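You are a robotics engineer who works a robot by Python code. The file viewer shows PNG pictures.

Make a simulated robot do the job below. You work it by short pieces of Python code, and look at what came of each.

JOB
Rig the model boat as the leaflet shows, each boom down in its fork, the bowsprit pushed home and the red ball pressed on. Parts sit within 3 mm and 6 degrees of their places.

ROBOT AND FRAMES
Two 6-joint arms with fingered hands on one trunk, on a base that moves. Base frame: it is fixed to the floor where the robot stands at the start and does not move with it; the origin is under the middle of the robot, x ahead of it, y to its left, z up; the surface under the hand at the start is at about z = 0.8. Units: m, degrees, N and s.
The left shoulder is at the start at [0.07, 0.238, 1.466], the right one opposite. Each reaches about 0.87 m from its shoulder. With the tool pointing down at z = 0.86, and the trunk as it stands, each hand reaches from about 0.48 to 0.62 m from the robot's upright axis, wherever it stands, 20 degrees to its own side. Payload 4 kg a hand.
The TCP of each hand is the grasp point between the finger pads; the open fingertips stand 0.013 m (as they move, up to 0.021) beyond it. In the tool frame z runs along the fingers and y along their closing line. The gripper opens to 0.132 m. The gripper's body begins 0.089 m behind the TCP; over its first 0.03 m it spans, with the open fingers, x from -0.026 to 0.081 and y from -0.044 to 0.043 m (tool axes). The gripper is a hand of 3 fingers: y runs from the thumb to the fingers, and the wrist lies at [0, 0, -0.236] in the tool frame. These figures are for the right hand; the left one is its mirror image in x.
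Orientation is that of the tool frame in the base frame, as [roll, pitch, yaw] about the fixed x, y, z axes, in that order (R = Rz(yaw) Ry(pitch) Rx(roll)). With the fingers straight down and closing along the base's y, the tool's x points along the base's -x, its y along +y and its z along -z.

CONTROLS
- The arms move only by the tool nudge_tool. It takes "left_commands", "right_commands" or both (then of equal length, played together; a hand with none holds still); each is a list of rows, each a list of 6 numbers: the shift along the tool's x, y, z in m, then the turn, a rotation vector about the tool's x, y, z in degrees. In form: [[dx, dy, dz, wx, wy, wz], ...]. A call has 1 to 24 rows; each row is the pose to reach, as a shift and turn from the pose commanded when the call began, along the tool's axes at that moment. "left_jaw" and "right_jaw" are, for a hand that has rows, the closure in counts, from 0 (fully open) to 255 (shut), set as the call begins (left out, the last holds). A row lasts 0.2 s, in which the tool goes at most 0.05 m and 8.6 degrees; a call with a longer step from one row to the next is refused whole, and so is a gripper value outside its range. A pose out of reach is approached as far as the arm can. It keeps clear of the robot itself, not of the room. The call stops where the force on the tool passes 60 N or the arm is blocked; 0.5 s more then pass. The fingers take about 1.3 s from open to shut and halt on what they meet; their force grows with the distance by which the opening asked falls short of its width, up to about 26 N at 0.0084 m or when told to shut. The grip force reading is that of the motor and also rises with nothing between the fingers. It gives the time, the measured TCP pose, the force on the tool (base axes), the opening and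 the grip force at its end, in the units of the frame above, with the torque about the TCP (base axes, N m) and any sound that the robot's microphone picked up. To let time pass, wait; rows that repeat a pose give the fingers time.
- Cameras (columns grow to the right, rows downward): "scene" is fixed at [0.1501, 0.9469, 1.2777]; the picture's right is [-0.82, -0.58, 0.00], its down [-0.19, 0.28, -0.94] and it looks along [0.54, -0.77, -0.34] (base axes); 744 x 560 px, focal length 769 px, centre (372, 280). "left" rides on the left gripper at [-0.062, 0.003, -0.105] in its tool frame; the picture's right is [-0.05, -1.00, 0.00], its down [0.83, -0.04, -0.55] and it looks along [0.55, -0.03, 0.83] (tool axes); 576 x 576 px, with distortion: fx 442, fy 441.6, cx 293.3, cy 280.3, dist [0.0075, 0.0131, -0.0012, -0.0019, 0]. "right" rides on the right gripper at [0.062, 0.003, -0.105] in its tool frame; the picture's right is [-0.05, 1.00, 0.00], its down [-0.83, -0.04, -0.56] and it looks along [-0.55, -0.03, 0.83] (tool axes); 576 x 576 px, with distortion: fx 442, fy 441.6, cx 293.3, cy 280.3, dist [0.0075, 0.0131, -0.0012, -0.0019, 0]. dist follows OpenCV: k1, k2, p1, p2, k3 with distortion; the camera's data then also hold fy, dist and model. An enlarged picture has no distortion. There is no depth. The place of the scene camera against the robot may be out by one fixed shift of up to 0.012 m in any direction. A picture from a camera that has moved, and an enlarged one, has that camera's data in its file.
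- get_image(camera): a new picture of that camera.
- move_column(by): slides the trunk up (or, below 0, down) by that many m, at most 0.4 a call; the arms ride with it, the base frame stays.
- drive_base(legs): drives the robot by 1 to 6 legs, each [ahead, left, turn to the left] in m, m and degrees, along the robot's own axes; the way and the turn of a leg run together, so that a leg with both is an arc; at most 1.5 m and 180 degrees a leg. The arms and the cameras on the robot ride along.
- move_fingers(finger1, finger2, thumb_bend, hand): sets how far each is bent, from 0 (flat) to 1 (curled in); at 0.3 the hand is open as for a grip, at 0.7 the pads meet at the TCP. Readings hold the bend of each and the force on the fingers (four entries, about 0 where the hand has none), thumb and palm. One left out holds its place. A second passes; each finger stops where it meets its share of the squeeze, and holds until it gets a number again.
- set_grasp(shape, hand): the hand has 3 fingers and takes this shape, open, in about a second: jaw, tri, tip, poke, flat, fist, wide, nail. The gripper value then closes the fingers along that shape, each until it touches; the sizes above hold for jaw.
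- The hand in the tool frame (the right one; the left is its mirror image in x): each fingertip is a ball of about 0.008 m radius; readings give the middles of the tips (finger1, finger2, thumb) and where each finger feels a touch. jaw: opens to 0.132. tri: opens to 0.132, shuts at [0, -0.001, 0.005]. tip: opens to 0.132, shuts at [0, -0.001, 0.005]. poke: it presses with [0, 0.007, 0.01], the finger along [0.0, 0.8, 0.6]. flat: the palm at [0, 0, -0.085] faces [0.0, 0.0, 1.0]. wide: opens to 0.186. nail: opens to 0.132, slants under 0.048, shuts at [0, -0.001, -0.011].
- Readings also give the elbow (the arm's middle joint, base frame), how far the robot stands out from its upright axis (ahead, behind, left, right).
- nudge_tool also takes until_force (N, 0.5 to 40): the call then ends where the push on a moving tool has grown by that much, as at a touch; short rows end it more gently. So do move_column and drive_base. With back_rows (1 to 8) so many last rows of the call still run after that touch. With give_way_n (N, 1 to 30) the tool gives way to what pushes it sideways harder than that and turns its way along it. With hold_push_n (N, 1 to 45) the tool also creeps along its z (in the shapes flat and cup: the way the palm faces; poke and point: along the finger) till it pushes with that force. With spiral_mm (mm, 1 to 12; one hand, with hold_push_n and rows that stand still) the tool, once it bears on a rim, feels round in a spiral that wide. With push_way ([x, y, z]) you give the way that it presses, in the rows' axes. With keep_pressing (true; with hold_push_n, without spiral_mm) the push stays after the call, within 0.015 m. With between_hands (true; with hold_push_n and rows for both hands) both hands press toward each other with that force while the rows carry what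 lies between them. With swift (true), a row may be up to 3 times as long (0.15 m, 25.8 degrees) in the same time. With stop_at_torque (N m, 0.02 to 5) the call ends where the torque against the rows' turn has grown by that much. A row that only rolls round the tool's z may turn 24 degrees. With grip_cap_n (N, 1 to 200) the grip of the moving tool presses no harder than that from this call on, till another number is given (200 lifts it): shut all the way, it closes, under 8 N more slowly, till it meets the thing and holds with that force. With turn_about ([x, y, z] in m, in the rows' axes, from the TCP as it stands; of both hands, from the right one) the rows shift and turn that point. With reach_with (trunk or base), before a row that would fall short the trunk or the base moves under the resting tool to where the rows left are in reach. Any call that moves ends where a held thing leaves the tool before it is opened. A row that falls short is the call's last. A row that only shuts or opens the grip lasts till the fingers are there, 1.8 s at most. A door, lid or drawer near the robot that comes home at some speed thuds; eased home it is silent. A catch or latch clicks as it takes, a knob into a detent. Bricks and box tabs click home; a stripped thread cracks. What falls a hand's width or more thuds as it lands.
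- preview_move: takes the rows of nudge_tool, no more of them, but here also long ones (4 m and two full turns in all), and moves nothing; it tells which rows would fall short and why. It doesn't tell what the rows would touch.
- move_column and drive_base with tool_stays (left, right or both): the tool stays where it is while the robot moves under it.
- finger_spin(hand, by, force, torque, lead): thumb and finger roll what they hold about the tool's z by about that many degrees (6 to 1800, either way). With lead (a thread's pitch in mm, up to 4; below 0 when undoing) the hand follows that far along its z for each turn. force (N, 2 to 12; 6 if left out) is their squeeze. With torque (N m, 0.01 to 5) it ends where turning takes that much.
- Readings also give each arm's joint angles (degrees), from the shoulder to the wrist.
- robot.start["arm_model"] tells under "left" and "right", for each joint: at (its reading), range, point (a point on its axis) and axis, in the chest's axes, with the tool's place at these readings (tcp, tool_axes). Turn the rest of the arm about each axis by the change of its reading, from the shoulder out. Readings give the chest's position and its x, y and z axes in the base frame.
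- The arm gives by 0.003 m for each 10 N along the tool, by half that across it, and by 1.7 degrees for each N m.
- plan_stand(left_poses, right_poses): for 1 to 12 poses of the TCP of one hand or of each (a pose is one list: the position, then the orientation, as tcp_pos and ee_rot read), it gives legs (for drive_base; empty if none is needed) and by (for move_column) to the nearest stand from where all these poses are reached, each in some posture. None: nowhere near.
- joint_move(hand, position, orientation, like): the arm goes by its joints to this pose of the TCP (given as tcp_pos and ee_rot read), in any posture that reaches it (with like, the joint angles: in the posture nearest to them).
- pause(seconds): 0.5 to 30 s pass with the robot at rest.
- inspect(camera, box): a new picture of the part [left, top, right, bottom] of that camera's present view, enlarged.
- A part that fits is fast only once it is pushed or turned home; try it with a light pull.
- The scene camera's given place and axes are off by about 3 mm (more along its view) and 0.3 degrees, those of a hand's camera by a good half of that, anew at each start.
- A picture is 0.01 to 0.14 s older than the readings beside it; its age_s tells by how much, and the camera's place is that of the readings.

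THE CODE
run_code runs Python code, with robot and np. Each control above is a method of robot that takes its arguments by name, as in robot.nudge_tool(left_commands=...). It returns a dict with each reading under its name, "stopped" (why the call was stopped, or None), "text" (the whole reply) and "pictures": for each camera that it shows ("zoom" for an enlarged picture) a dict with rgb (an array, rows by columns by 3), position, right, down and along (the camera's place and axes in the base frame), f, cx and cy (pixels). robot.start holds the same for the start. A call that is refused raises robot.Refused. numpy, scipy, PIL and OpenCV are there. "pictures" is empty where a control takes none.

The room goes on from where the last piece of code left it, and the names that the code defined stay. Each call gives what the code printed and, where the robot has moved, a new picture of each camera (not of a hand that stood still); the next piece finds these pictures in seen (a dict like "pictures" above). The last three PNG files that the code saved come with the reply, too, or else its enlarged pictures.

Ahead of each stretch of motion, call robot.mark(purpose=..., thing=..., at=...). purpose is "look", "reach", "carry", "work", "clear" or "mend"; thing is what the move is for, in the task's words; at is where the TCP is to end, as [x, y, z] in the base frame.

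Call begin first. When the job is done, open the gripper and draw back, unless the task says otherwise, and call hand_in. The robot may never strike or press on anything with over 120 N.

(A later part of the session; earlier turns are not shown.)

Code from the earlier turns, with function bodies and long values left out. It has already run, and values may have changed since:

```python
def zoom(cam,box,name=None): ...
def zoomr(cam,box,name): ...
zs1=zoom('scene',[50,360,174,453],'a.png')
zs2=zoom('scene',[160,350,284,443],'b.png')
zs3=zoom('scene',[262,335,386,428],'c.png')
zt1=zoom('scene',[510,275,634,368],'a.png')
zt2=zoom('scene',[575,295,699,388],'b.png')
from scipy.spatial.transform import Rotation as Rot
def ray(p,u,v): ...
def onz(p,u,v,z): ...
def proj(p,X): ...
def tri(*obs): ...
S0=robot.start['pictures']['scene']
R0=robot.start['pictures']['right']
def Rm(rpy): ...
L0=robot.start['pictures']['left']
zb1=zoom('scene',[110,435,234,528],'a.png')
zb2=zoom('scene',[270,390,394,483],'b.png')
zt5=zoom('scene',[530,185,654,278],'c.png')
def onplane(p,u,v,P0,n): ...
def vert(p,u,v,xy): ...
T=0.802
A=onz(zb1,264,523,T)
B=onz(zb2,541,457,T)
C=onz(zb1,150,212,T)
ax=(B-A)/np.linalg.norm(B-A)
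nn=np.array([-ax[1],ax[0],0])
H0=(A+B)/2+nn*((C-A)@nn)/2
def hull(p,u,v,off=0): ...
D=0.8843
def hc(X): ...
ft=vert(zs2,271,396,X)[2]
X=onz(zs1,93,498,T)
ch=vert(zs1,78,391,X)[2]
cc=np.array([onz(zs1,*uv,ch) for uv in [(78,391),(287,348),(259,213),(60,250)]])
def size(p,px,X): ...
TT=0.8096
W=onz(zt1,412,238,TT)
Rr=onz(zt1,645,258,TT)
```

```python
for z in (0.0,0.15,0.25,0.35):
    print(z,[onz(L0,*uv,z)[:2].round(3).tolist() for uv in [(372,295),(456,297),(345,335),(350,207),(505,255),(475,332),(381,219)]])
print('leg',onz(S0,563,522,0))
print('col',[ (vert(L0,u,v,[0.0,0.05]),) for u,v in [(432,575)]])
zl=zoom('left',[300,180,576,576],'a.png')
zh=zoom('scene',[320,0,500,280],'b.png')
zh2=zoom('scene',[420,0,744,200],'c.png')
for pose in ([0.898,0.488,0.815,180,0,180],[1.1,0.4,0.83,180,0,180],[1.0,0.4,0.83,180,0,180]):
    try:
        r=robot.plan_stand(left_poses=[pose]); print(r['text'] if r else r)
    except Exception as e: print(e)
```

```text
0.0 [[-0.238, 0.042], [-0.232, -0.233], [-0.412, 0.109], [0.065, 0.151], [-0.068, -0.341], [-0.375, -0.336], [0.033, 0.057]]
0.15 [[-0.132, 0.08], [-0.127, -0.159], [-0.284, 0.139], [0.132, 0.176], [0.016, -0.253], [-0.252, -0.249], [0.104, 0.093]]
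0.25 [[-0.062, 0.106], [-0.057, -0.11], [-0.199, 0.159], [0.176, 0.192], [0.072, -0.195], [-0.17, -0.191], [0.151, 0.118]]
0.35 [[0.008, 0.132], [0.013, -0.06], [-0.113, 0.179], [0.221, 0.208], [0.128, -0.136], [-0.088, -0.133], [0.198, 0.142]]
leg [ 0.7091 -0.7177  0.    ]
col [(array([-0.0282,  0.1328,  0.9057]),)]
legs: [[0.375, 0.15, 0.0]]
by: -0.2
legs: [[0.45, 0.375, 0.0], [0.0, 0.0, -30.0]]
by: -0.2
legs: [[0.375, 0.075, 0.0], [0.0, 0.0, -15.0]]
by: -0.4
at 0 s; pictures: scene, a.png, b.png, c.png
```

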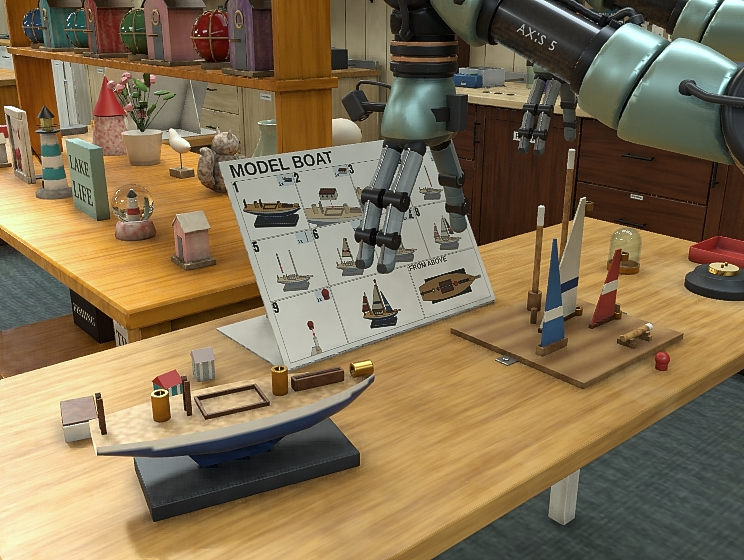

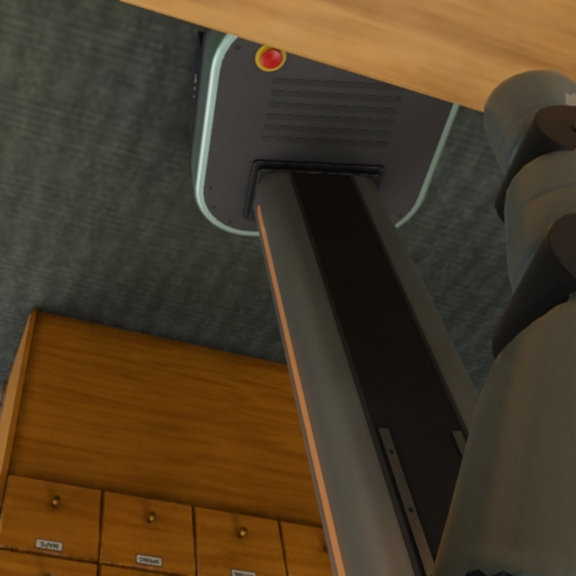

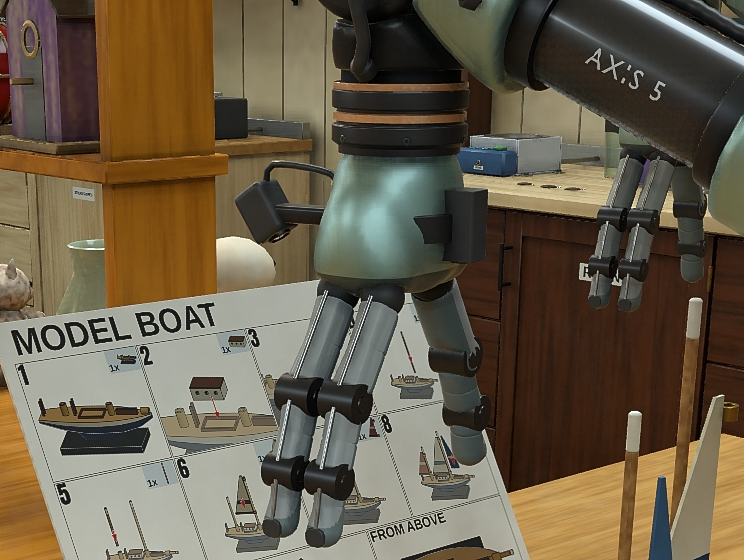

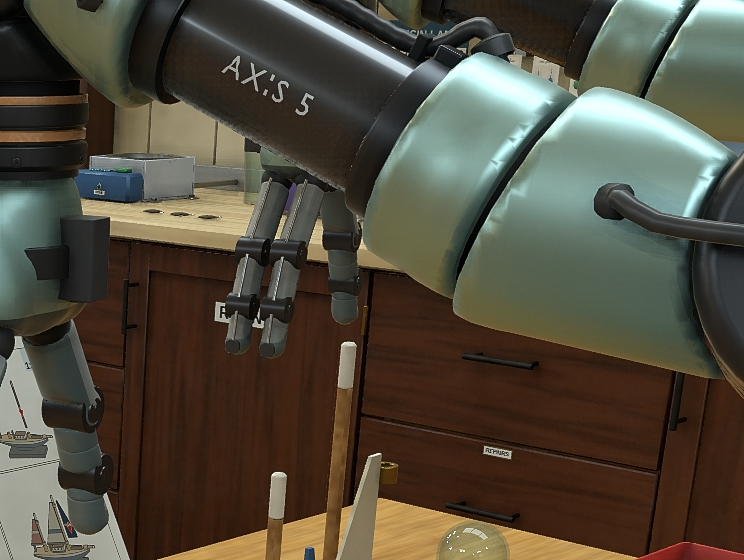

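```python
AM=robot.start['arm_model']
IDX=[0,1,3,4,5,6]
def rotm(a,t):
    K=np.array([[0,-a[2],a[1]],[a[2],0,-a[0]],[-a[1],a[0],0]]); return np.eye(3)+np.sin(t)*K+(1-np.cos(t))*K@K
class Arm:
    def __init__(s,h):
        m=AM[h]; s.h=h
        s.q0=np.array(m['at'])[IDX]; s.rng=np.array(m['range'])[IDX]
        s.p=np.array(m['point'])[IDX]; a=np.array(m['axis'])[IDX]; s.a=a/np.linalg.norm(a,axis=1)[:,None]
        s.tcp=np.array(m['tcp']); Rt=np.array(m['tool_axes']).T; U,_,V=np.linalg.svd(Rt); s.R=U@V
        s.w=s.p[4]; s.wt=s.R.T@(s.w-s.tcp)
    def fk(s,q,n=6):
        R=np.eye(3); t=np.zeros(3); P=[];A=[]
        for i in range(n):
            P.append(R@s.p[i]+t); A.append(R@s.a[i])
            Ri=rotm(s.a[i],np.radians(q[i]-s.q0[i])); t=t+R@(s.p[i]-Ri@s.p[i]); R=R@Ri
        return R,t,np.array(P),np.array(A)
    def pose(s,q):
        R,t,P,A=s.fk(q); return R@s.tcp+t,R@s.R
    def ik(s,pos,Rt,seed=None):
        W=pos+Rt@s.wt
        q=np.array(seed if seed is not None else s.q0,float).copy()
        ok=False
        for it in range(40):
            R,t,P,A=s.fk(q,3); w=R@s.w+t; e=W-w
            if np.linalg.norm(e)<2e-4: ok=True;break
            J=np.stack([np.cross(A[i],w-P[i]) for i in range(3)],1)
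            dq=np.degrees(np.linalg.solve(J.T@J+1e-5*np.eye(3),J.T@e)); dq*=min(1,25/np.abs(dq).max()); q[:3]+=dq
            q[2]=np.clip(q[2],0,175)
        if not ok: return []
        R,t,P,A=s.fk(q,3); M=R.T@Rt@s.R.T
        a4,a5,a6=s.a[3:]; v=M@a6
        # angle between a4 and R5 a6
        sols=[]
        c=np.clip(a4@v,-1,1); Aa=a4@a6; Bb=a4@np.cross(a5,a6); ph=np.arctan2(Bb,Aa); am=np.hypot(Aa,Bb)
        for sg in (1,-1):
            t5=ph+sg*np.arccos(np.clip(c/am,-1,1)); u=rotm(a5,t5)@a6
            up=u-a4*(a4@u); vp=v-a4*(a4@v); t4=np.arctan2(a4@np.cross(up,vp),up@vp)
            M6=(rotm(a4,t4)@rotm(a5,t5)).T@M; t6=np.arctan2(a6@np.cross(a5,M6@a5),a5@M6@a5)
            qq=q.copy(); qq[3:]=(s.q0[3:]+np.degrees([t4,t5,t6])+180)%360-180
            sols.append(qq)
        return sols
    def margin(s,q): return float(np.min(np.minimum(q-s.rng[:,0],s.rng[:,1]-q)))
ARM={h:Arm(h) for h in('left','right')}
def chestT(bx,by,hd,cz):
    R=Rot.from_euler('z',hd,degrees=True).as_matrix(); return np.array([bx,by,cz])+R@np.array([0.007,0,0]),R
def solve(h,stand,pos,Rt,seed=None):
    c,Rc=chestT(*stand); return ARM[h].ik(Rc.T@(np.array(pos)-c),Rc.T@Rt,seed)
def toolR(zdir,xdir):
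    z=np.array(zdir,float); z/=np.linalg.norm(z); x=np.array(xdir,float); x=x-z*(x@z); x/=np.linalg.norm(x); return np.stack([x,np.cross(z,x),z],1)
UP=np.array([0,0,1.])
def dirv(a): return np.array([np.cos(np.radians(a)),np.sin(np.radians(a)),0])
def lean(az,dn,h='right'):
    # fingers point to azimuth az, dn degrees below level; camera on top/front side
    d=dirv(az); z=d*np.cos(np.radians(dn))-UP*np.sin(np.radians(dn)); x=UP*np.cos(np.radians(dn))+d*np.sin(np.radians(dn))
    return toolR(z,x if h=='right' else -x)
print(solve('right',(-0.0024,0.0017,0,1.4658),robot.start['right_tcp_pos'],Rm(robot.start['right_ee_rot'])))
print(solve('left',(-0.0024,0.0017,0,1.4658),robot.start['left_tcp_pos'],Rm(robot.start['left_ee_rot'])))
print(Rot.from_matrix(lean(180,90)).as_euler('xyz',degrees=True),Rot.from_matrix(lean(0,90,'left')).as_euler('xyz',degrees=True))
# jib shape
J0=onz(zt1,198,490,TT); J1=onz(zt1,343,428,TT); jd=(J1-J0)/np.linalg.norm(J1-J0); jn=np.array([-jd[1],jd[0],0]); print(jd,jn)
JP=J0+jn*0.0035
for n,a in [('apex l',(zt5,148,324)),('apex r',(zt5,162,321)),('base l',(zt1,195,432)),('base r',(zt1,327,372)),('stripe l',(zt1,217,222)),('stripe r',(zt1,314,185))]:
    X=onplane(*a,JP,jn); print(n,X,(X-J0)@jd)
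```

```text
[array([ 39.2588,  -9.7332,  69.8598, 171.9032, 109.6353,  93.4907]), array([  39.2588,   -9.7332,   69.8598,   -8.0982, -109.6403,  -86.5084])]
[array([  23.6678,   16.5322,   89.8324, -163.4501,  113.7812,  -90.0308]), array([  23.6678,   16.5322,   89.8324,   16.5502, -113.7821,   89.962 ])]
[180.   0. 180.] [180.   0. 180.]
[-0.2671 -0.9637  0.    ] [ 0.9637 -0.2671  0.    ]
apex l [ 0.5204 -0.007   0.9801] 0.008890071780883295
apex r [ 0.5191 -0.0118  0.9799] 0.013912674330357875
base l [ 0.5224 -0.      0.8228] 0.001703976083721711
base r [ 0.5091 -0.0478  0.8242] 0.05124294202276698
stripe l [ 0.5219 -0.0017  0.8755] 0.003485478284818916
stripe r [ 0.5123 -0.0363  0.8757] 0.03934552501669572
at 0 s; pictures: none, as the robot has not moved
```

```python
def HP(s,z,n=0): 
    X=H0+ax*s+nn*n; X[2]=z; return X
hb=np.degrees(np.arctan2(-ax[1],-ax[0]))  # azimuth bow->stern
tb=np.degrees(np.arctan2(-jd[1],-jd[0]))
print(hb,tb)
tl=dirv(tb)
def P(x,y,z): return np.array([x,y,z])
tasks={}
tasks['bowsprit']=[[(P(0.424,-0.135,0.826),lean(tb,dn)),(HP(0.21,0.893),lean(hb,dn)),(HP(0.168,0.893),lean(hb,dn))] for dn in (90,80)]+[[(P(0.424,-0.135,0.826),lean(tb+180,90)),(HP(0.21,0.893),lean(hb+180,90)),(HP(0.168,0.893),lean(hb+180,90))]]
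tasks['main']=[[(P(0.5846,-0.2113,0.97),lean(a1,dn)),(P(0.5846,-0.2113,1.03),lean(a1,dn)),(HP(0.04,1.09),lean(a2,dn)),(HP(0.04,1.045),lean(a2,dn))] for dn in (0,) for a1 in (30,50,75) for a2 in (30,60)]
tasks['miz']=[[(P(0.602,-0.15,0.94),lean(a1,dn)),(P(0.602,-0.15,1.0),lean(a1,dn)),(HP(-0.0855,1.06),lean(a2,dn)),(HP(-0.0855,1.015),lean(a2,dn))] for dn in (0,) for a1 in (75,90) for a2 in (15,30)]
tasks['white']=[[(P(0.536,-0.1766,0.89)+tl*0.032,lean(tb,dn)),(HP(0.008,1.23),lean(hb,dn)),(HP(0.008,0.995),lean(hb,dn))] for dn in (10,20)]
tasks['red']=[[(P(0.481,-0.198,0.875)+tl*0.026,lean(tb,dn)),(HP(-0.112,1.135),lean(hb,dn)),(HP(-0.112,0.98),lean(hb,dn))] for dn in (60,75,90,105)]
tasks['jib']=[[(P(0.517,-0.018,0.89),lean(tb,dn)),(HP(0.075,1.0),lean(hb,dn)),(HP(0.075,0.965),lean(hb,dn))] for dn in (20,35,50)]
tasks['ball']=[[(P(0.376,-0.07,0.822),lean(a1,dn)),(HP(0.04,1.17),lean(a2,dn)),(HP(0.04,1.145),lean(a2,dn))] for dn in (45,60,90) for a1 in (30,75) for a2 in (45,)]
def score(h,stand,seq):
    best=[99,99]; seed=None
    for pos,Rt in seq:
        s=solve(h,stand,pos,Rt,seed)
        if not s: return -99
        seed=s[0]
        for k in (0,1): best[k]=min(best[k],ARM[h].margin(s[k]),s[k][2]-12)
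    return max(best)
import time,itertools
t0=time.time(); res=[]
for bx,by,hd in itertools.product((0.05,0.13,0.21),(0.1,0.2,0.3,0.4),(-15,0,15)):
    row={}
    for k,opts in tasks.items():
        row[k]=max((score('right',(bx,by,hd,cz),o),cz,i) for cz in (1.3,1.45) for i,o in enumerate(opts[:6]))
    res.append((min(v[0] for v in row.values()),bx,by,hd,row))
    if time.time()-t0>100: print('cut');break
res.sort(key=lambda r:-r[0])
for r in res[:12]: print(r[1:4],{k:(round(v[0]),v[1],v[2]) for k,v in r[4].items()})
print(time.time()-t0)
```

```text
60.940843747540896 74.50642736999819
(0.05, 0.1, -15) {'bowsprit': (-99, 1.45, 2), 'main': (-99, 1.45, 5), 'miz': (-99, 1.45, 3), 'white': (-99, 1.45, 1), 'red': (-99, 1.45, 3), 'jib': (-27, 1.3, 0), 'ball': (-99, 1.45, 5)}
(0.05, 0.1, 0) {'bowsprit': (-21, 1.3, 1), 'main': (-20, 1.3, 3), 'miz': (-99, 1.45, 3), 'white': (-26, 1.3, 1), 'red': (-99, 1.45, 3), 'jib': (-20, 1.3, 0), 'ball': (-28, 1.45, 0)}
(0.05, 0.1, 15) {'bowsprit': (-2, 1.45, 1), 'main': (0, 1.45, 3), 'miz': (-99, 1.45, 3), 'white': (-11, 1.45, 1), 'red': (-99, 1.45, 3), 'jib': (1, 1.45, 0), 'ball': (-15, 1.45, 3)}
(0.05, 0.2, -15) {'bowsprit': (-25, 1.3, 1), 'main': (-23, 1.3, 3), 'miz': (-99, 1.45, 3), 'white': (-31, 1.3, 1), 'red': (-99, 1.45, 3), 'jib': (-22, 1.3, 0), 'ball': (-29, 1.45, 3)}
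(0.05, 0.2, 0) {'bowsprit': (-6, 1.45, 1), 'main': (-3, 1.45, 1), 'miz': (-99, 1.45, 3), 'white': (-21, 1.3, 1), 'red': (-99, 1.45, 3), 'jib': (-1, 1.45, 0), 'ball': (-23, 1.45, 3)}
(0.05, 0.2, 15) {'bowsprit': (5, 1.45, 1), 'main': (1, 1.45, 1), 'miz': (-15, 1.3, 1), 'white': (-5, 1.3, 0), 'red': (-99, 1.45, 3), 'jib': (11, 1.45, 0), 'ball': (-4, 1.3, 4)}
(0.05, 0.3, -15) {'bowsprit': (-18, 1.3, 1), 'main': (-15, 1.3, 1), 'miz': (-99, 1.45, 3), 'white': (-99, 1.45, 1), 'red': (-99, 1.45, 3), 'jib': (-12, 1.45, 2), 'ball': (-27, 1.45, 3)}
(0.05, 0.3, 0) {'bowsprit': (1, 1.45, 1), 'main': (-1, 1.3, 1), 'miz': (-99, 1.45, 3), 'white': (-99, 1.45, 1), 'red': (-99, 1.45, 3), 'jib': (4, 1.45, 1), 'ball': (-10, 1.45, 5)}
(0.05, 0.3, 15) {'bowsprit': (15, 1.45, 1), 'main': (-73, 1.3, 3), 'miz': (-99, 1.45, 3), 'white': (-64, 1.3, 1), 'red': (-99, 1.45, 3), 'jib': (21, 1.45, 1), 'ball': (0, 1.45, 1)}
(0.05, 0.4, -15) {'bowsprit': (-1, 1.45, 1), 'main': (-99, 1.45, 5), 'miz': (-99, 1.45, 3), 'white': (-99, 1.45, 1), 'red': (-99, 1.45, 3), 'jib': (-4, 1.3, 1), 'ball': (-19, 1.45, 0)}
(0.05, 0.4, 0) {'bowsprit': (12, 1.45, 1), 'main': (-99, 1.45, 5), 'miz': (-99, 1.45, 3), 'white': (-99, 1.45, 1), 'red': (-5, 1.3, 0), 'jib': (17, 1.3, 0), 'ball': (-2, 1.45, 0)}
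(0.05, 0.4, 15) {'bowsprit': (29, 1.45, 1), 'main': (-99, 1.45, 5), 'miz': (-99, 1.45, 3), 'white': (-99, 1.45, 1), 'red': (-99, 1.45, 3), 'jib': (32, 1.45, 2), 'ball': (7, 1.45, 3)}
23.377726078033447
at 0 s; pictures: none, as the robot has not moved
```

```python
def rotv(a,t):
    K=np.array([[0,-a[2],a[1]],[a[2],0,-a[0]],[-a[1],a[0],0]]); t=np.asarray(t)[...,None,None]
    return np.eye(3)+np.sin(t)*K+(1-np.cos(t))*(K@K)
def ang(a,u,v):
    up=u-(u@a)[...,None]*a; vp=v-(v@a)[...,None]*a
    return np.arctan2(np.cross(up,vp)@a,np.sum(up*vp,-1))
def ikv(s,pos,Rt):
    # pos (N,3), Rt (N,3,3) in the chest frame -> (4,N,6), reach ok (N)
    S=s.p[1]; W=pos+Rt@s.wt-S; d2=np.sum(W*W,-1)
    a=s.a[2]; u=s.w-s.p[2]; v=S-s.p[2]; ua=u@a; va=v@a; up=u-ua*a; vp=v-va*a
    dp2=d2-(ua-va)**2; c=(up@up+vp@vp-dp2)/(2*np.linalg.norm(up)*np.linalg.norm(vp)); ok=np.abs(c)<=1
    t0=ang(a,up,vp); t3=t0-np.arccos(np.clip(c,-1,1))
    w=rotv(a,t3)@u+s.p[2]-S
    a1,a2=s.a[0],s.a[1]; k=a1@a2
    al=(k*(w@a2)-W@a1)/(k*k-1); be=(k*(W@a1)-w@a2)/(k*k-1); cr=np.cross(a1,a2)
    g2=(np.sum(w*w,-1)-al**2-be**2-2*al*be*k)/(cr@cr); ok&=g2>=0; g=np.sqrt(np.maximum(g2,0))
    out=[]
    for sg in (1,-1):
        z=al[:,None]*a1+be[:,None]*a2+sg*g[:,None]*cr
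        t2=ang(a2,w,z); t1=ang(a1,z,W)
        R=rotv(a1,t1)@rotv(a2,t2)@rotv(a,t3); M=np.swapaxes(R,1,2)@Rt@s.R.T
        a4,a5,a6=s.a[3:]; vv=M@a6; cc=vv@a4; Aa=a4@a6; Bb=a4@np.cross(a5,a6); ph=np.arctan2(Bb,Aa); am=np.hypot(Aa,Bb)
        for s5 in (1,-1):
            t5=ph+s5*np.arccos(np.clip(cc/am,-1,1)); uu=rotv(a5,t5)@a6; t4=ang(a4,uu,vv)
            M6=np.swapaxes(rotv(a4,t4)@rotv(a5,t5),1,2)@M; t6=ang(a6,np.broadcast_to(a5,uu.shape),M6@a5)
            q=s.q0+np.degrees(np.stack([t1,t2,t3,t4,t5,t6],-1)); out.append((q+180)%360-180)
    return np.array(out),ok
def solvev(h,stands,pos,Rt):
    st=np.atleast_2d(np.array(stands,float)); Rc=rotv(UP,np.radians(st[:,2])); c=np.stack([st[:,0],st[:,1],st[:,3]],1)+Rc@np.array([0.007,0,0])
    RT=np.swapaxes(Rc,1,2)
    q,ok=ikv(ARM[h],np.einsum('nij,nj->ni',RT,np.array(pos)-c),RT@Rt)
    r=ARM[h].rng; m=np.minimum(q-r[:,0],r[:,1]-q); m[...,2]=np.minimum(m[...,2],q[...,2]-15); m=m.min(-1); m[:,~ok]=-99
    return q,m
q,m=solvev('right',(-0.0024,0.0017,0,1.4658),robot.start['right_tcp_pos'],Rm(robot.start['right_ee_rot'])); print(q[:,0],m[:,0])
q,m=solvev('left',(-0.0024,0.0017,0,1.4658),robot.start['left_tcp_pos'],Rm(robot.start['left_ee_rot'])); print(q[:,0],m[:,0])
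```

```text
[[  39.2728   -9.7332   69.8361  171.9054  109.6258   93.4945]
 [  39.2728   -9.7332   69.8361   -8.0961 -109.6308  -86.5046]
 [ -70.7117 -170.2592   69.8361    4.8996   39.59     95.4047]
 [ -70.7117 -170.2592   69.8361 -175.1051  -39.595   -84.5907]] [  -7.9054    5.3692 -147.2592 -147.2592]
[[ -64.9268  163.4863   89.8212  -16.3281   25.5151  -90.1891]
 [ -64.9268  163.4863   89.8212  163.6971  -25.516    89.7847]
 [  23.6765   16.5328   89.8212 -163.4508  113.7791  -90.0343]
 [  23.6765   16.5328   89.8212   16.5495 -113.78     89.9585]] [-16.4863 -16.4863   0.5492   1.22  ]
at 0 s; pictures: none, as the robot has not moved
```

```python
tn=np.array([0.967,-0.255,0]); tt=np.array([0.255,0.967,0])
bases=np.array([(bx,by,hd) for bx in np.arange(-0.05,0.41,0.04) for by in np.arange(-0.2,0.66,0.05) for hd in range(-60,61,10) if bx*tn[0]+by*tn[1]<0.2])
czs=np.array([1.2,1.27,1.34,1.41,1.48])
stands=np.array([(*b,c) for b in bases for c in czs]); print(len(stands))
cache={}
def mg(h,pos,az,dn,flip=False):
    key=(h,tuple(np.round(pos,3)),round(az),dn,flip)
    if key not in cache:
        R=lean(az,dn,h)
        if flip: R=R@np.diag([-1,-1,1])
        cache[key]=solvev(h,stands,pos,R)[1].reshape(4,len(bases),len(czs))
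    return cache[key]
def task(h,pick,place,samez=False):
    # pick/place: lists of (pos,az,dn,flip); the trunk may differ between them
    a=np.min([mg(h,*p) for p in pick],0); b=np.min([mg(h,*p) for p in place],0)
    if samez: return np.minimum(a,b).max(-1).max(0)
    return np.minimum(a.max(-1),b.max(-1)).max(0)
def options(h):
    o={}
    o['bow']={(a,dn):([(P(0.424,-0.135,0.826),tb+a,dn)],[(HP(0.21,0.893),hb+a,dn),(HP(0.168,0.893),hb+a,dn)]) for a in(0,180) for dn in (90,80,100)}
    azs=(0,30,60,90) if h=='right' else (0,-30,-60,-90)
    o['main']={(a1,a2,dn):([(P(0.5846,-0.2113,1.02),a1,dn),(P(0.5846,-0.2113,1.07),a1,dn)],[(HP(0.04,1.14),a2,dn),(HP(0.04,1.095),a2,dn)]) for dn in(0,25) for a1 in azs for a2 in azs}
    o['miz']={(a1,a2,dn):([(P(0.602,-0.15,0.95),a1,dn),(P(0.602,-0.15,1.0),a1,dn)],[(HP(-0.0855,1.07),a2,dn),(HP(-0.0855,1.025),a2,dn)]) for dn in(0,25) for a1 in ((75,90) if h=='right' else (-90,-105)) for a2 in ((0,30) if h=='right' else (0,-30,-60,-90))}
    o['white']={(dn,):([(P(0.536,-0.1766,0.89)+tl*0.032,tb,dn)],[(HP(0.008,1.23),hb,dn),(HP(0.008,0.995),hb,dn)]) for dn in (10,20,35)}
    if h=='left': o['white']={(dn,):([(P(0.536,-0.1766,0.93)+tl*0.026,tb+180,dn)],[(HP(0.014,1.27),hb+180,dn),(HP(0.014,1.035),hb+180,dn)]) for dn in (25,35,50)}
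    o['red']={(a,dn):([(P(0.481,-0.198,0.875)+tl*0.026,tb+a,dn)],[(HP(-0.112,1.135),hb+a,dn),(HP(-0.112,0.98),hb+a,dn)]) for a,dn in ((0,50),(0,60),(0,75),(0,90),(0,105),(180,90),(180,105),(180,120),(180,70),(180,45),(180,20))}
    o['jib']={(a,dn):([(P(0.517,-0.018,0.89),tb+a,dn)],[(HP(0.075,1.0),hb+a,dn),(HP(0.075,0.965),hb+a,dn)]) for a,dn in ((0,20),(0,35),(0,50),(180,115),(180,130))}
    o['ball']={(a1,a2,dn):([(P(0.376,-0.07,0.822),a1,dn)],[(HP(0.04,1.17),a2,dn),(HP(0.04,1.145),a2,dn)]) for dn in (45,65,90) for a1 in azs for a2 in azs}
    o['cabin']={(a,dn):([(P(0.898,0.4876,0.818),-30+a,dn)],[(HP(-0.013,0.90),-30+a+b,dn)]) for a,b in ((0,90),(180,90)) for dn in (90,80,100)}
    return o
t0=time.time(); RES={}
for h in ('right','left'):
    RES[h]={}
    for k,o in options(h).items():
        ks=list(o); v=np.array([task(h,*o[x]) for x in ks]); RES[h][k]=(v.max(0),v.argmax(0),ks)
print(time.time()-t0)
names=['cabin','bow','main','miz','white','red','jib','ball']
best=np.array([np.maximum(RES['right'][k][0],RES['left'][k][0]) for k in names])
for title,sc in (('all',best.min(0)),('no cabin',best[1:].min(0)),('no cabin/red',best[[1,2,3,4,6,7]].min(0))):
  print(title)
  for i in np.argsort(-sc)[:6]:
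    s=''
    for k in names:
        h='right' if RES['right'][k][0][i]>=RES['left'][k][0][i] else 'left'; v,a,ks=RES[h][k]; s+=f' {k}:{h[0]}{v[i]:.0f}{ks[a[i]]}'
    print(bases[i],s)
```

```text
9945
35.752431869506836
all
[ 0.19  0.15 60.  ]  cabin:r21(180, 100) bow:r-5(0, 100) main:r-6(30, 30, 0) miz:r-6(75, 0, 25) white:r-1(10,) red:r-6(0, 50) jib:r13(0, 20) ball:r1(0, 60, 45)
[ 0.23  0.2  40.  ]  cabin:r6(0, 80) bow:r-1(0, 100) main:r-6(30, 60, 0) miz:r-7(90, 30, 0) white:r-2(10,) red:r-4(0, 50) jib:r10(0, 20) ball:r8(90, 90, 45)
[ 0.23  0.2  50.  ]  cabin:r16(180, 100) bow:r-6(0, 100) main:r-4(30, 60, 0) miz:r-8(75, 30, 25) white:r2(10,) red:r-8(0, 50) jib:r15(0, 20) ball:r4(30, 90, 45)
[ 0.23  0.15 50.  ]  cabin:r13(180, 100) bow:r-3(0, 100) main:r-9(30, 60, 0) miz:r-2(75, 30, 0) white:r-4(10,) red:r-5(0, 50) jib:r12(0, 20) ball:r5(90, 90, 45)
[ 0.19  0.2  50.  ]  cabin:r21(180, 100) bow:r-4(0, 100) main:r-4(30, 30, 0) miz:r-9(75, 0, 0) white:r-1(35,) red:r-9(0, 50) jib:r11(0, 20) ball:r8(90, 90, 45)
[ 0.19  0.25 40.  ]  cabin:r14(180, 100) bow:r-1(0, 100) main:r-10(0, 30, 0) miz:r-6(90, 30, 25) white:r0(35,) red:r-0(0, 50) jib:r17(0, 20) ball:r13(90, 90, 45)
no cabin
[-0.01  0.2  30.  ]  cabin:r-99(0, 90) bow:r24(0, 80) main:r22(30, 60, 0) miz:r8(90, 30, 25) white:r24(10,) red:r15(0, 50) jib:r31(0, 35) ball:r27(90, 90, 45)
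[-0.01  0.15 40.  ]  cabin:r-99(0, 90) bow:r22(0, 90) main:r7(30, 30, 0) miz:r13(75, 30, 25) white:r18(20,) red:r15(0, 50) jib:r27(0, 20) ball:r27(90, 60, 45)
[ 0.03  0.1  40.  ]  cabin:r-99(0, 90) bow:r21(180, 90) main:r11(90, 90, 25) miz:r7(75, 30, 25) white:r18(10,) red:r11(0, 50) jib:r27(0, 20) ball:r22(90, 90, 45)
[ 0.03  0.2  40.  ]  cabin:r-99(0, 90) bow:r18(0, 100) main:r6(30, 30, 0) miz:r9(75, 30, 25) white:r17(20,) red:r11(180, 120) jib:r25(0, 35) ball:r23(90, 60, 45)
[-0.01  0.3  20.  ]  cabin:r-99(0, 90) bow:r24(0, 80) main:r29(0, 60, 0) miz:r6(75, 30, 25) white:r23(35,) red:r12(0, 50) jib:r32(0, 35) ball:r23(0, 60, 45)
[ 0.07  0.25 30.  ]  cabin:r-99(0, 90) bow:r19(0, 100) main:r13(30, 60, 0) miz:r5(75, 30, 0) white:r19(20,) red:r13(0, 50) jib:r27(0, 20) ball:r25(90, 60, 45)
no cabin/red
[-0.05 -0.   50.  ]  cabin:r-99(0, 90) bow:r25(0, 80) main:r16(60, 30, 0) miz:r16(75, 30, 25) white:r16(10,) red:r-99(0, 50) jib:r33(0, 50) ball:r27(90, 60, 45)
[-0.05  0.1  40.  ]  cabin:r-99(0, 90) bow:r28(180, 100) main:r13(60, 30, 0) miz:r13(75, 30, 25) white:r17(10,) red:r-99(0, 50) jib:r31(0, 35) ball:r33(90, 90, 45)
[-0.05  0.05 40.  ]  cabin:r-99(0, 90) bow:r24(180, 100) main:r18(0, 60, 0) miz:r10(75, 30, 25) white:r23(35,) red:r-99(0, 50) jib:r28(0, 35) ball:r31(90, 90, 45)
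[-0.05  0.15 40.  ]  cabin:r-99(0, 90) bow:r24(0, 80) main:r14(30, 30, 0) miz:r9(75, 30, 0) white:r22(20,) red:r1(0, 50) jib:r36(0, 20) ball:r33(90, 60, 45)
[-0.05  0.2  30.  ]  cabin:r-99(0, 90) bow:r26(0, 80) main:r21(0, 60, 0) miz:r9(75, 30, 0) white:r21(20,) red:r-99(0, 50) jib:r31(0, 35) ball:r30(90, 90, 45)
[-0.01  0.1  40.  ]  cabin:r-99(0, 90) bow:r23(180, 90) main:r8(0, 30, 0) miz:r10(90, 30, 25) white:r18(35,) red:r-99(0, 50) jib:r27(0, 50) ball:r27(90, 90, 45)
at 0 s; pictures: none, as the robot has not moved
```

```python
bases=np.array([(bx,by,hd) for bx in np.arange(-0.08,0.2,0.025) for by in np.arange(0.0,0.41,0.04) for hd in range(15,61,5)])
czs=np.array([1.2,1.25,1.3,1.35,1.4,1.45,1.49])
stands=np.array([(*b,c) for b in bases for c in czs]); cache={}
h='right'
o={}
o['bow']={(a,dn):([(P(0.424,-0.135,0.826),tb+a,dn)],[(HP(0.21,0.893),hb+a,dn),(HP(0.168,0.893),hb+a,dn)]) for a in(0,180) for dn in (90,)}
o['main']={(a1,a2):([(P(0.5846,-0.2113,0.94),a1,0),(P(0.5846,-0.2113,0.99),a1,0)],[(HP(0.04,1.06),a2,0),(HP(0.04,1.015),a2,0)]) for a1 in (45,60) for a2 in (30,45,60)}
o['miz']={(a1,a2,dn):([(P(0.602,-0.15,0.95),a1,dn),(P(0.602,-0.15,1.0),a1,dn)],[(HP(-0.0855,1.07),a2,dn),(HP(-0.0855,1.025),a2,dn)]) for dn in(0,10) for a1 in (80,90) for a2 in (20,)}
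o['white']={(dn,):([(P(0.536,-0.1766,0.935)+tl*0.03,tb,dn)],[(HP(0.01,1.275),hb,dn),(HP(0.01,1.04),hb,dn)]) for dn in (15,25)}
o['red']={(a,dn):([(P(0.481,-0.198,0.87)+tl*0.026,tb+a,dn)],[(HP(-0.112,1.13),hb+a,dn),(HP(-0.112,0.975),hb+a,dn)]) for a,dn in ((0,67),(0,75),(0,90),(180,113),(180,105))}
o['jib']={(a,dn):([(P(0.517,-0.018,0.89),tb+a,dn)],[(HP(0.075,1.0),hb+a,dn),(HP(0.075,0.965),hb+a,dn)]) for a,dn in ((0,20),(0,35))}
o['ball']={(a1,a2,dn):([(P(0.376,-0.07,0.822),a1,dn)],[(HP(0.04,1.17),a2,dn),(HP(0.04,1.145),a2,dn)]) for dn in (45,60) for a1 in (30,60,90) for a2 in (45,60)}
RR={}
for k in o:
    ks=list(o[k]); v=np.array([task(h,*o[k][x]) for x in ks]); RR[k]=(v.max(0),v.argmax(0),ks)
for title,nm in (('all',list(o)),('no red',[k for k in o if k!='red']),('no miz',[k for k in o if k!='miz'])):
    sc=np.min([RR[k][0] for k in nm],0); print(title)
    for i in np.argsort(-sc)[:5]:
        print(bases[i],' '.join(f'{k}:{RR[k][0][i]:.0f}{RR[k][2][RR[k][1][i]]}' for k in o))
```

```text
all
[ 0.02  0.2  35.  ] bow:23(0, 90) main:6(45, 30) miz:5(80, 20, 10) white:20(15,) red:17(0, 67) jib:33(0, 20) ball:29(90, 60, 45)
[ 0.07  0.16 40.  ] bow:13(0, 90) main:7(45, 30) miz:4(90, 20, 10) white:12(15,) red:4(180, 113) jib:29(0, 20) ball:20(90, 60, 45)
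[ 0.045  0.12  45.   ] bow:14(0, 90) main:3(45, 30) miz:8(80, 20, 10) white:11(15,) red:3(180, 113) jib:25(0, 20) ball:19(90, 45, 45)
[ 0.07  0.08 45.  ] bow:15(0, 90) main:13(45, 45) miz:3(80, 20, 0) white:4(15,) red:2(0, 67) jib:22(0, 20) ball:17(90, 60, 45)
[ 0.045  0.16  40.   ] bow:16(0, 90) main:11(45, 30) miz:2(80, 20, 10) white:15(15,) red:8(180, 113) jib:28(0, 20) ball:22(90, 60, 45)
no red
[-0.08  0.04 50.  ] bow:20(180, 90) main:13(45, 30) miz:14(80, 20, 0) white:19(15,) red:-99(0, 67) jib:31(0, 20) ball:31(90, 45, 45)
[-0.055  0.08  45.   ] bow:21(0, 90) main:16(45, 30) miz:13(80, 20, 0) white:18(15,) red:-99(0, 67) jib:30(0, 20) ball:31(90, 60, 45)
[-0.03  0.   50.  ] bow:22(0, 90) main:19(45, 45) miz:12(80, 20, 0) white:11(15,) red:-99(0, 67) jib:25(0, 20) ball:27(90, 60, 45)
[-0.055  0.    50.   ] bow:16(0, 90) main:13(45, 30) miz:11(80, 20, 10) white:11(15,) red:-99(0, 67) jib:30(0, 20) ball:30(90, 60, 45)
[-0.055  0.04  45.   ] bow:20(180, 90) main:14(45, 30) miz:10(80, 20, 10) white:13(15,) red:-99(0, 67) jib:30(0, 35) ball:30(90, 60, 45)
no miz
[ 0.07  0.16 35.  ] bow:18(180, 90) main:10(45, 45) miz:-1(80, 20, 10) white:10(15,) red:10(0, 67) jib:25(0, 20) ball:16(90, 60, 45)
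[ 0.045  0.28  25.   ] bow:21(0, 90) main:9(45, 30) miz:-99(80, 20, 0) white:21(25,) red:9(0, 67) jib:31(0, 35) ball:24(90, 60, 45)
[ 0.07  0.24 30.  ] bow:19(0, 90) main:9(45, 30) miz:1(80, 20, 10) white:19(15,) red:10(0, 67) jib:31(0, 20) ball:23(90, 60, 45)
[ 0.045  0.16  40.   ] bow:16(0, 90) main:11(45, 30) miz:2(80, 20, 10) white:15(15,) red:8(180, 113) jib:28(0, 20) ball:22(90, 60, 45)
[ 0.045  0.24  25.   ] bow:17(180, 90) main:14(45, 45) miz:-0(80, 20, 10) white:19(15,) red:7(0, 67) jib:28(0, 20) ball:17(60, 60, 45)
at 0 s; pictures: none, as the robot has not moved
```

```python
print('leaflet top right',tri((S0,424,138),(R0,234,572)))
LB0=np.array([0.6804,-0.1662,0.8019]); LB1=onz(S0,289,366,0.803); print(LB1)
LT=tri((S0,424,138),(R0,234,572))[0]
ln=np.cross(LB1-LB0,LT-LB0); ln/=np.linalg.norm(ln); print('top left',onplane(S0,216,158,LB0,ln))
print('cabinet behind',onz(L0,218,393,0),onz(L0,388,430,0))
print('red hut',onz(S0,170,398,0.802),'grey',onz(S0,204,378,0.802))
bases=np.array([(bx,by,hd) for bx in np.arange(0.12,0.32,0.02) for by in np.arange(0.2,0.46,0.03) for hd in (35,)])
czs=np.array([1.3,1.33,1.36,1.39,1.42,1.466])
stands=np.array([(*b,c) for b in bases for c in czs]); cache={}
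for dn in (90,100):
    seq=[(P(0.898,0.4876,0.818),149,dn),(P(0.898,0.4876,0.93),149,dn),(P(0.78,0.47,0.98),195,dn),(HP(-0.013,0.96),241,dn),(HP(-0.013,0.90),241,dn)]
    m=np.min([mg('right',*p) for p in seq],0).max(0)
    for i in np.argsort(-m.ravel())[:8]:
        b,c=divmod(i,len(czs)); print(dn,bases[b],czs[c],round(m[b,c],1))
```

```text
leaflet top right (array([ 0.8521, -0.2105,  1.0551]), [0.0019, 0.0019])
[0.8016 0.2215 0.803 ]
top left [0.9772 0.1658 1.0664]
cabinet behind [-0.7267  0.559   0.    ] [-0.9117 -0.1276  0.    ]
red hut [0.8668 0.3782 0.802 ] grey [0.8728 0.3139 0.802 ]
90 [ 0.28  0.41 35.  ] 1.466 7.6
90 [ 0.28  0.44 35.  ] 1.466 7.3
90 [ 0.3   0.41 35.  ] 1.466 7.2
90 [ 0.3   0.44 35.  ] 1.466 6.8
90 [ 0.26  0.44 35.  ] 1.466 5.0
90 [ 0.3   0.38 35.  ] 1.466 2.7
90 [ 0.22  0.44 35.  ] 1.42 1.9
90 [ 0.24  0.41 35.  ] 1.42 1.2
100 [ 0.26  0.44 35.  ] 1.466 16.9
100 [ 0.3   0.44 35.  ] 1.466 16.6
100 [ 0.28  0.44 35.  ] 1.466 16.6
100 [ 0.28  0.41 35.  ] 1.466 16.3
100 [ 0.3   0.41 35.  ] 1.466 12.1
100 [ 0.24  0.38 35.  ] 1.42 10.2
100 [ 0.22  0.41 35.  ] 1.42 10.1
100 [ 0.22  0.44 35.  ] 1.42 10.0
at 0 s; pictures: none, as the robot has not moved
```

```python
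from scipy.spatial.transform import Slerp
ST={k:v for k,v in robot.start.items() if k not in('pictures','text','arm_model')}
def upd(r):
    for k,v in r.items():
        if k not in('pictures','text'): ST[k]=v
    return r
def cur(h='right'): return np.array(ST[h+'_tcp_pos'],float),Rm(ST[h+'_ee_rot'])
def stand_now():
    b=ST['robot x, y, heading']; return (b[0],b[1],b[2],ST['chest position'][2])
def dense(wps,blend=0.04,n=60):
    Ps=[np.array(w[0],float) for w in wps]; Rs=Rot.from_matrix(np.array([w[1] for w in wps])); sl=Slerp(np.arange(len(wps)),Rs)
    L=[max(np.linalg.norm(Ps[i+1]-Ps[i]),1e-6) for i in range(len(Ps)-1)]
    def lin(u):
        i=min(int(u),len(Ps)-2); return Ps[i]+(Ps[i+1]-Ps[i])*(u-i)
    us=np.linspace(0,len(Ps)-1,n*(len(Ps)-1)+1); out=[]; ro=[]
    for u in us:
        p=lin(u); r=sl(u); k=int(round(u))
        if 0<k<len(Ps)-1:
            b=blend[k-1] if np.ndim(blend) else blend
            a0=min(0.5,b/L[k-1]); a1=min(0.5,b/L[k])
            if b>0 and k-a0<u<k+a1:
                t=0.5*(u-(k-a0))/a0 if u<k else 0.5+0.5*(u-k)/a1
                p=(1-t)**2*lin(k-a0)+2*t*(1-t)*Ps[k]+t*t*lin(k+a1)
                v0=(Rs[k].inv()*sl(k-a0)).as_rotvec(); v1=(Rs[k].inv()*sl(k+a1)).as_rotvec()
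                r=Rs[k]*Rot.from_rotvec((1-t)**2*v0+t*t*v1)
        out.append(p); ro.append(r.as_matrix())
    return np.array(out),np.array(ro)
def timed(wps,blend=0.04,v=0.044,w=7.8,N=None,ease=1.5):
    Pd,Rd=dense(wps,blend)
    dp=np.linalg.norm(np.diff(Pd,axis=0),axis=1); dr=np.degrees(Rot.from_matrix(np.swapaxes(Rd[:-1],1,2)@Rd[1:]).magnitude())
    c=np.concatenate([[0],np.cumsum(np.maximum(np.maximum(dp/v,dr/w),1e-9))]); C=c[-1]
    n=max(int(np.ceil(C+ease)),2,N or 0)
    e=min(ease if N is None else max(ease,min(n-C,n/3)),n/2); vm=C/(n-e); out=[]
    for k in range(1,n+1):
        s=0.5*vm*k*k/e if k<e else (C-0.5*vm*(n-k)**2/e if k>n-e else vm*(k-e/2))
        x=np.interp(s,c,np.arange(len(c))); i=min(int(x),len(c)-2); f=x-i
        out.append((Pd[i]*(1-f)+Pd[i+1]*f,Rd[i]@Rot.from_rotvec(f*Rot.from_matrix(Rd[i].T@Rd[i+1]).as_rotvec()).as_matrix()))
    return out
def torows(P0,R0,poses):
    return [[*map(float,R0.T@(p-P0)),*map(float,np.degrees(Rot.from_matrix(R0.T@R).as_rotvec()))] for p,R in poses]
def joints(h,poses,stand=None,q0=None):
    stand=stand or stand_now(); q=np.array(ST[h+'_joint angles'])[IDX] if q0 is None else np.array(q0); out=[]
    for p,R in poses:
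        qs,m=solvev(h,stand,p,R); qs=qs[:,0]; qs=q+(qs-q+180)%360-180; k=np.argmin(np.abs(qs-q).sum(1)); q=qs[k]
        r=ARM[h].rng; out.append([*q,-99 if m[k,0]==-99 else np.min(np.minimum(q-r[:,0],r[:,1]-q))])
    return np.array(out)
def brief(r,h='right'):
    print('stopped:',r.get('stopped'),'| t',r.get('time_s'),'| pos',r.get(h+'_tcp_pos'),r.get(h+'_ee_rot'),'| F',r.get(h+'_ft_force'),'M',r.get(h+'_moment'),'| w',r.get(h+'_width'),r.get(h+'_finger_force'),'| q',r.get(h+'_joint angles'),'| chest',r.get('chest position'))
    ex=[l for l in r['text'].split('\n') if not any(l.startswith(k) for k in ('left_','right_','time_s','trunk travel','robot x','stands out','chest '))]
    if ex: print('   ',' / '.join(ex))
def go(wps,h='right',blend=0.04,v=0.044,w=7.8,dry=False,N=None,**kw):
    poses=timed([cur(h)]+list(wps),blend,v,w,N)
    J=joints(h,poses)
    if dry:
        print(len(poses),'rows; min margin',J[:,-1].min().round(1),'max dq',np.abs(np.diff(J[:,:6],axis=0)).max(0).round(0)); print(J[[0,len(J)//4,len(J)//2,3*len(J)//4,-1]].round(0))
        print(robot.preview_move(**{h+'_commands':torows(*cur(h),poses[:24])})['text']); return
    nc=int(np.ceil(len(poses)/24)); per=int(np.ceil(len(poses)/nc))
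    for i in range(0,len(poses),per):
        r=upd(robot.nudge_tool(**{h+'_commands':torows(*cur(h),poses[i:i+per])},**kw))
        if r['stopped']: break
    brief(r,h); return r
pl=timed([cur('left'),(P(0.17,0.335,0.72),cur('left')[1])])
pr=timed([cur('right'),(cur('right')[0]+P(0.025,0.01,0.015),cur('right')[1])],N=len(pl))
print(joints('left',pl).round(0)); print(joints('right',pr)[-1])
print(robot.preview_move(left_commands=torows(*cur('left'),pl),right_commands=torows(*cur('right'),pr))['text'])
```

```text
[[  21.   17.   91.   17. -113.   90.    2.]
 [  15.   18.   95.   19. -110.   92.    5.]
 [   8.   19.   98.   20. -106.   93.    9.]
 [   1.   20.  101.   20. -102.   94.   13.]
 [  -5.   20.  102.   20.  -97.   94.   18.]
 [ -10.   20.  102.   20.  -91.   94.   24.]
 [ -16.   20.  101.   19.  -85.   94.   30.]
 [ -20.   19.   99.   18.  -79.   93.   36.]
 [ -23.   18.   96.   17.  -73.   92.   41.]
 [ -26.   17.   92.   16.  -66.   91.   40.]
 [ -28.   15.   87.   16.  -59.   89.   38.]
 [ -29.   14.   81.   15.  -53.   87.   37.]
 [ -29.   14.   79.   15.  -51.   87.   37.]]
[  45.5738  -10.1023   61.39     -7.5009 -107.5672  -84.9918    7.4328]
every row is in reach
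left fingertips at the last pose, as now bent (base frame): [[0.181, 0.407, 0.715], [0.157, 0.407, 0.715], [0.169, 0.258, 0.716]]
right fingertips at the last pose, as now bent (base frame): [[0.611, -0.077, 1.093], [0.635, -0.077, 1.093], [0.623, -0.226, 1.094]]
at 0 s; pictures: scene
```

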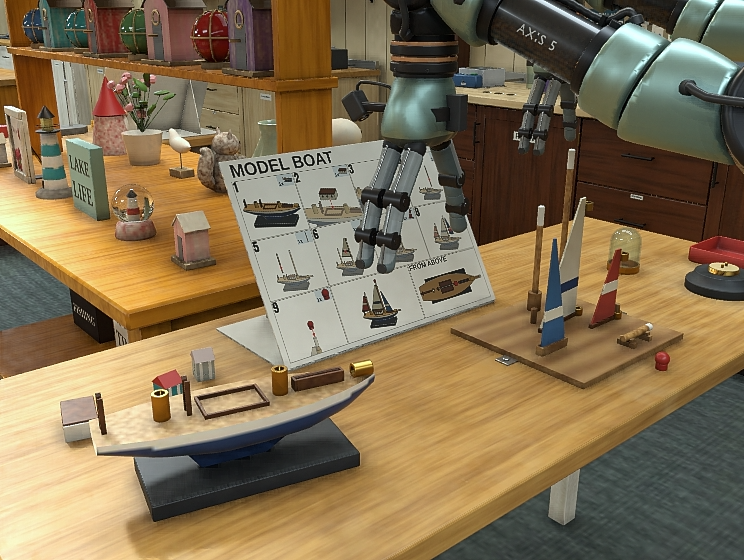

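```python
robot.mark(purpose='clear',thing='free left arm to the side, clear of the model boat',at=[0.17,0.335,0.72])
r=upd(robot.nudge_tool(left_commands=torows(*cur('left'),pl),right_commands=torows(*cur('right'),pr))); brief(r,'left'); brief(r)
def leg_to(x,y,hd):
    b=ST['robot x, y, heading']; d=Rot.from_euler('z',-b[2],degrees=True).as_matrix()[:2,:2]@np.array([x-b[0],y-b[1]]); th=np.radians(hd-b[2])
    if abs(th)>1e-3:
        V=np.array([[np.sin(th),-(1-np.cos(th))],[1-np.cos(th),np.sin(th)]])/th; d=np.linalg.solve(V,d)
    return [float(d[0]),float(d[1]),float(hd-b[2])]
S1=robot.get_image(camera='scene')['pictures']['scene']
zl1=zoom('scene',[310,135,450,240],'a.png')
zl2=zoom('scene',[335,200,475,305],'b.png')
zl3=zoom('scene',[335,265,425,335],'c.png')
print(leg_to(0.28,0.41,35))
```

```text
stopped: None | t 3.7 | pos [0.1701, 0.3327, 0.7211] [-179.9, -0.1, -180.0] | F [0.1, 0.4, 0.9] M [-0.01, 0.01, 0.0] | w 0.1321 0.0 | q [-29.5, 13.6, 0.0, 80.1, 15.3, -50.9, 87.0] | chest [0.0025, 0.0011, 1.465]
    left joints allow a turn about the tool's z of: [260.0, -80.0] / right joints allow a turn about the tool's z of: [250.0, -80.0]
stopped: None | t 3.7 | pos [0.6239, -0.1518, 1.0975] [-179.9, -0.1, 180.0] | F [-0.6, 0.4, -0.2] M [0.01, -0.01, -0.01] | w 0.1322 0.1 | q [44.9, -10.1, 0.0, 63.4, -7.5, -108.6, -85.3] | chest [0.0025, 0.0011, 1.465]
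    left joints allow a turn about the tool's z of: [260.0, -80.0] / right joints allow a turn about the tool's z of: [250.0, -80.0]
[0.3982714208132675, 0.3092695118588931, 35.0]
at 4 s; pictures: scene, right, left, a.png, b.png, c.png
```

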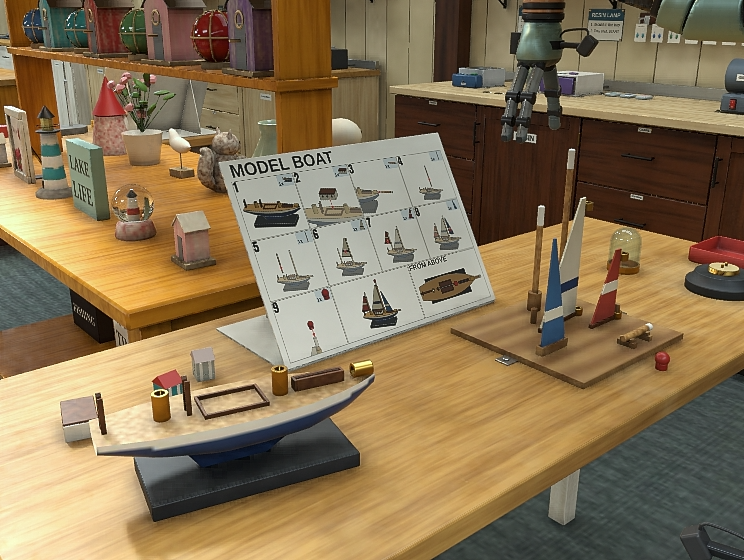

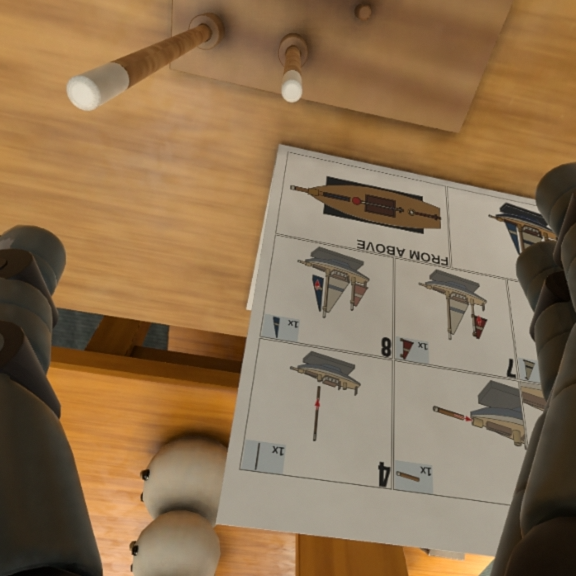

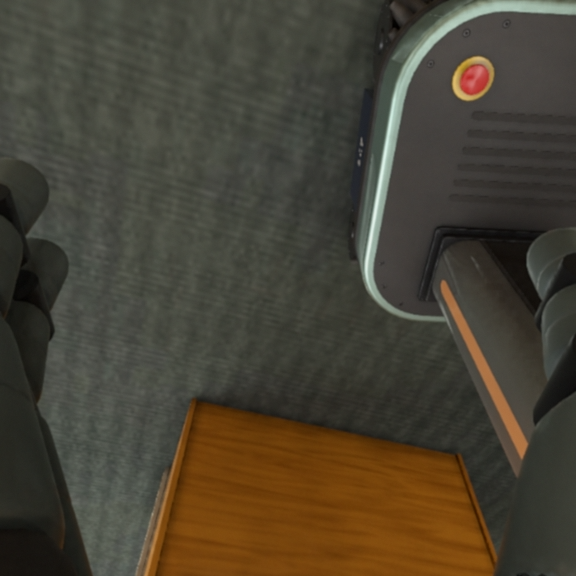

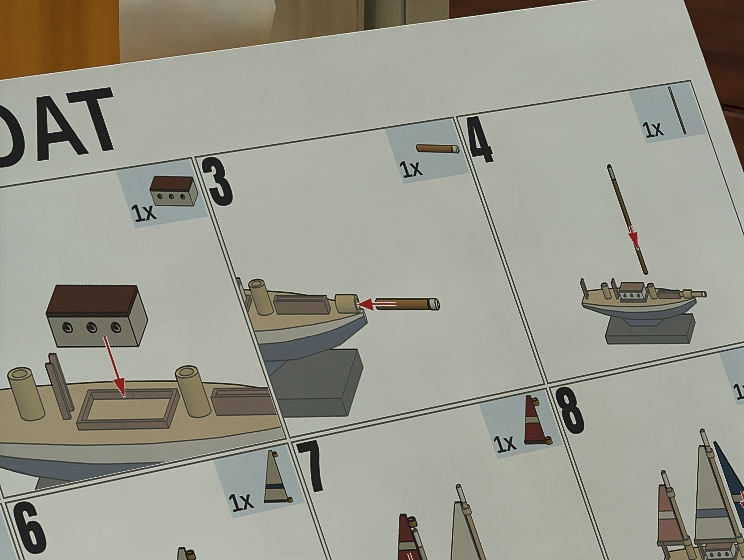

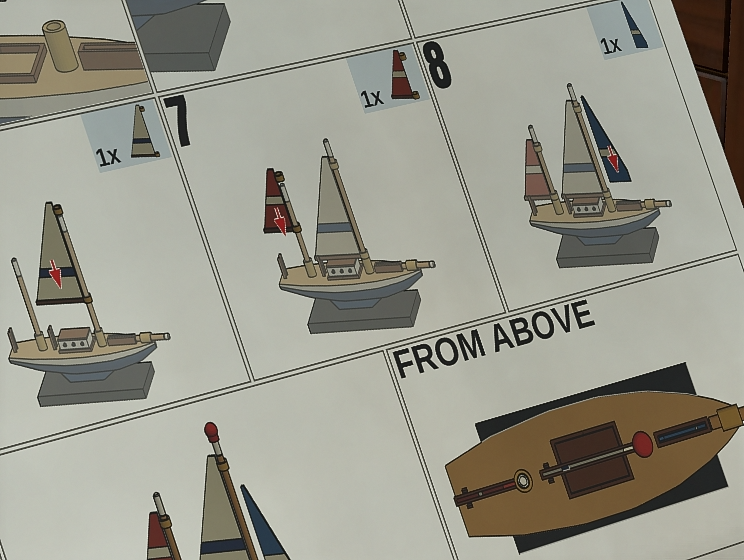

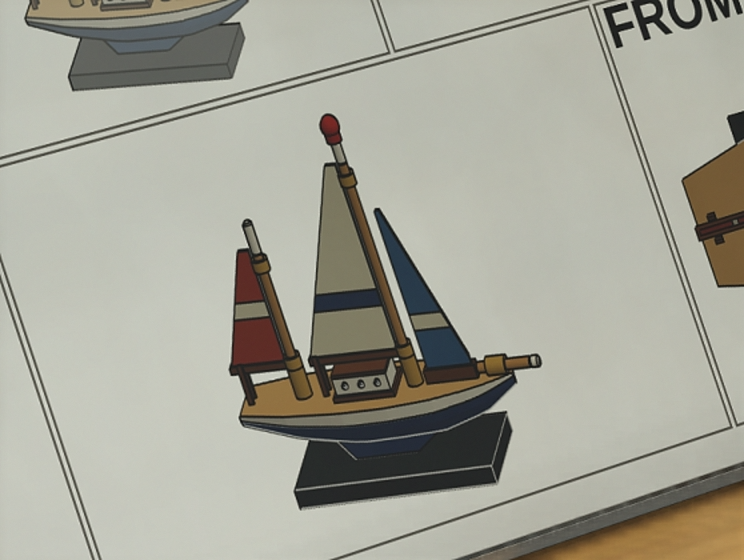

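```python
R1=seen['right']
zr4=zoom('right',[40,40,136,136],'a.png')
zr5=zoom('right',[245,20,341,116],'b.png')
robot.mark(purpose='reach',thing='cabin',at=[0.88,0.64,1.10])
r=upd(robot.drive_base(legs=[leg_to(0.28,0.41,35)])); brief(r); print(ST['robot x, y, heading'],ST['left_tcp_pos'],ST['stands out'])
```

```text
stopped: None | t 7.3 | pos [0.8803, 0.6425, 1.0982] [-179.9, -0.2, -145.2] | F [-0.6, -0.4, -0.1] M [0.0, 0.0, 0.01] | w 0.1322 0.1 | q [44.9, -10.0, 0.0, 63.4, -7.5, -108.7, -85.3] | chest [0.2833, 0.4141, 1.4658]
[0.2848, 0.4147, 34.9] [0.231, 0.782, 0.7221] [0.664, 0.269, 0.416, 0.3]
at 7 s; pictures: scene, right, left, a.png, b.png
```

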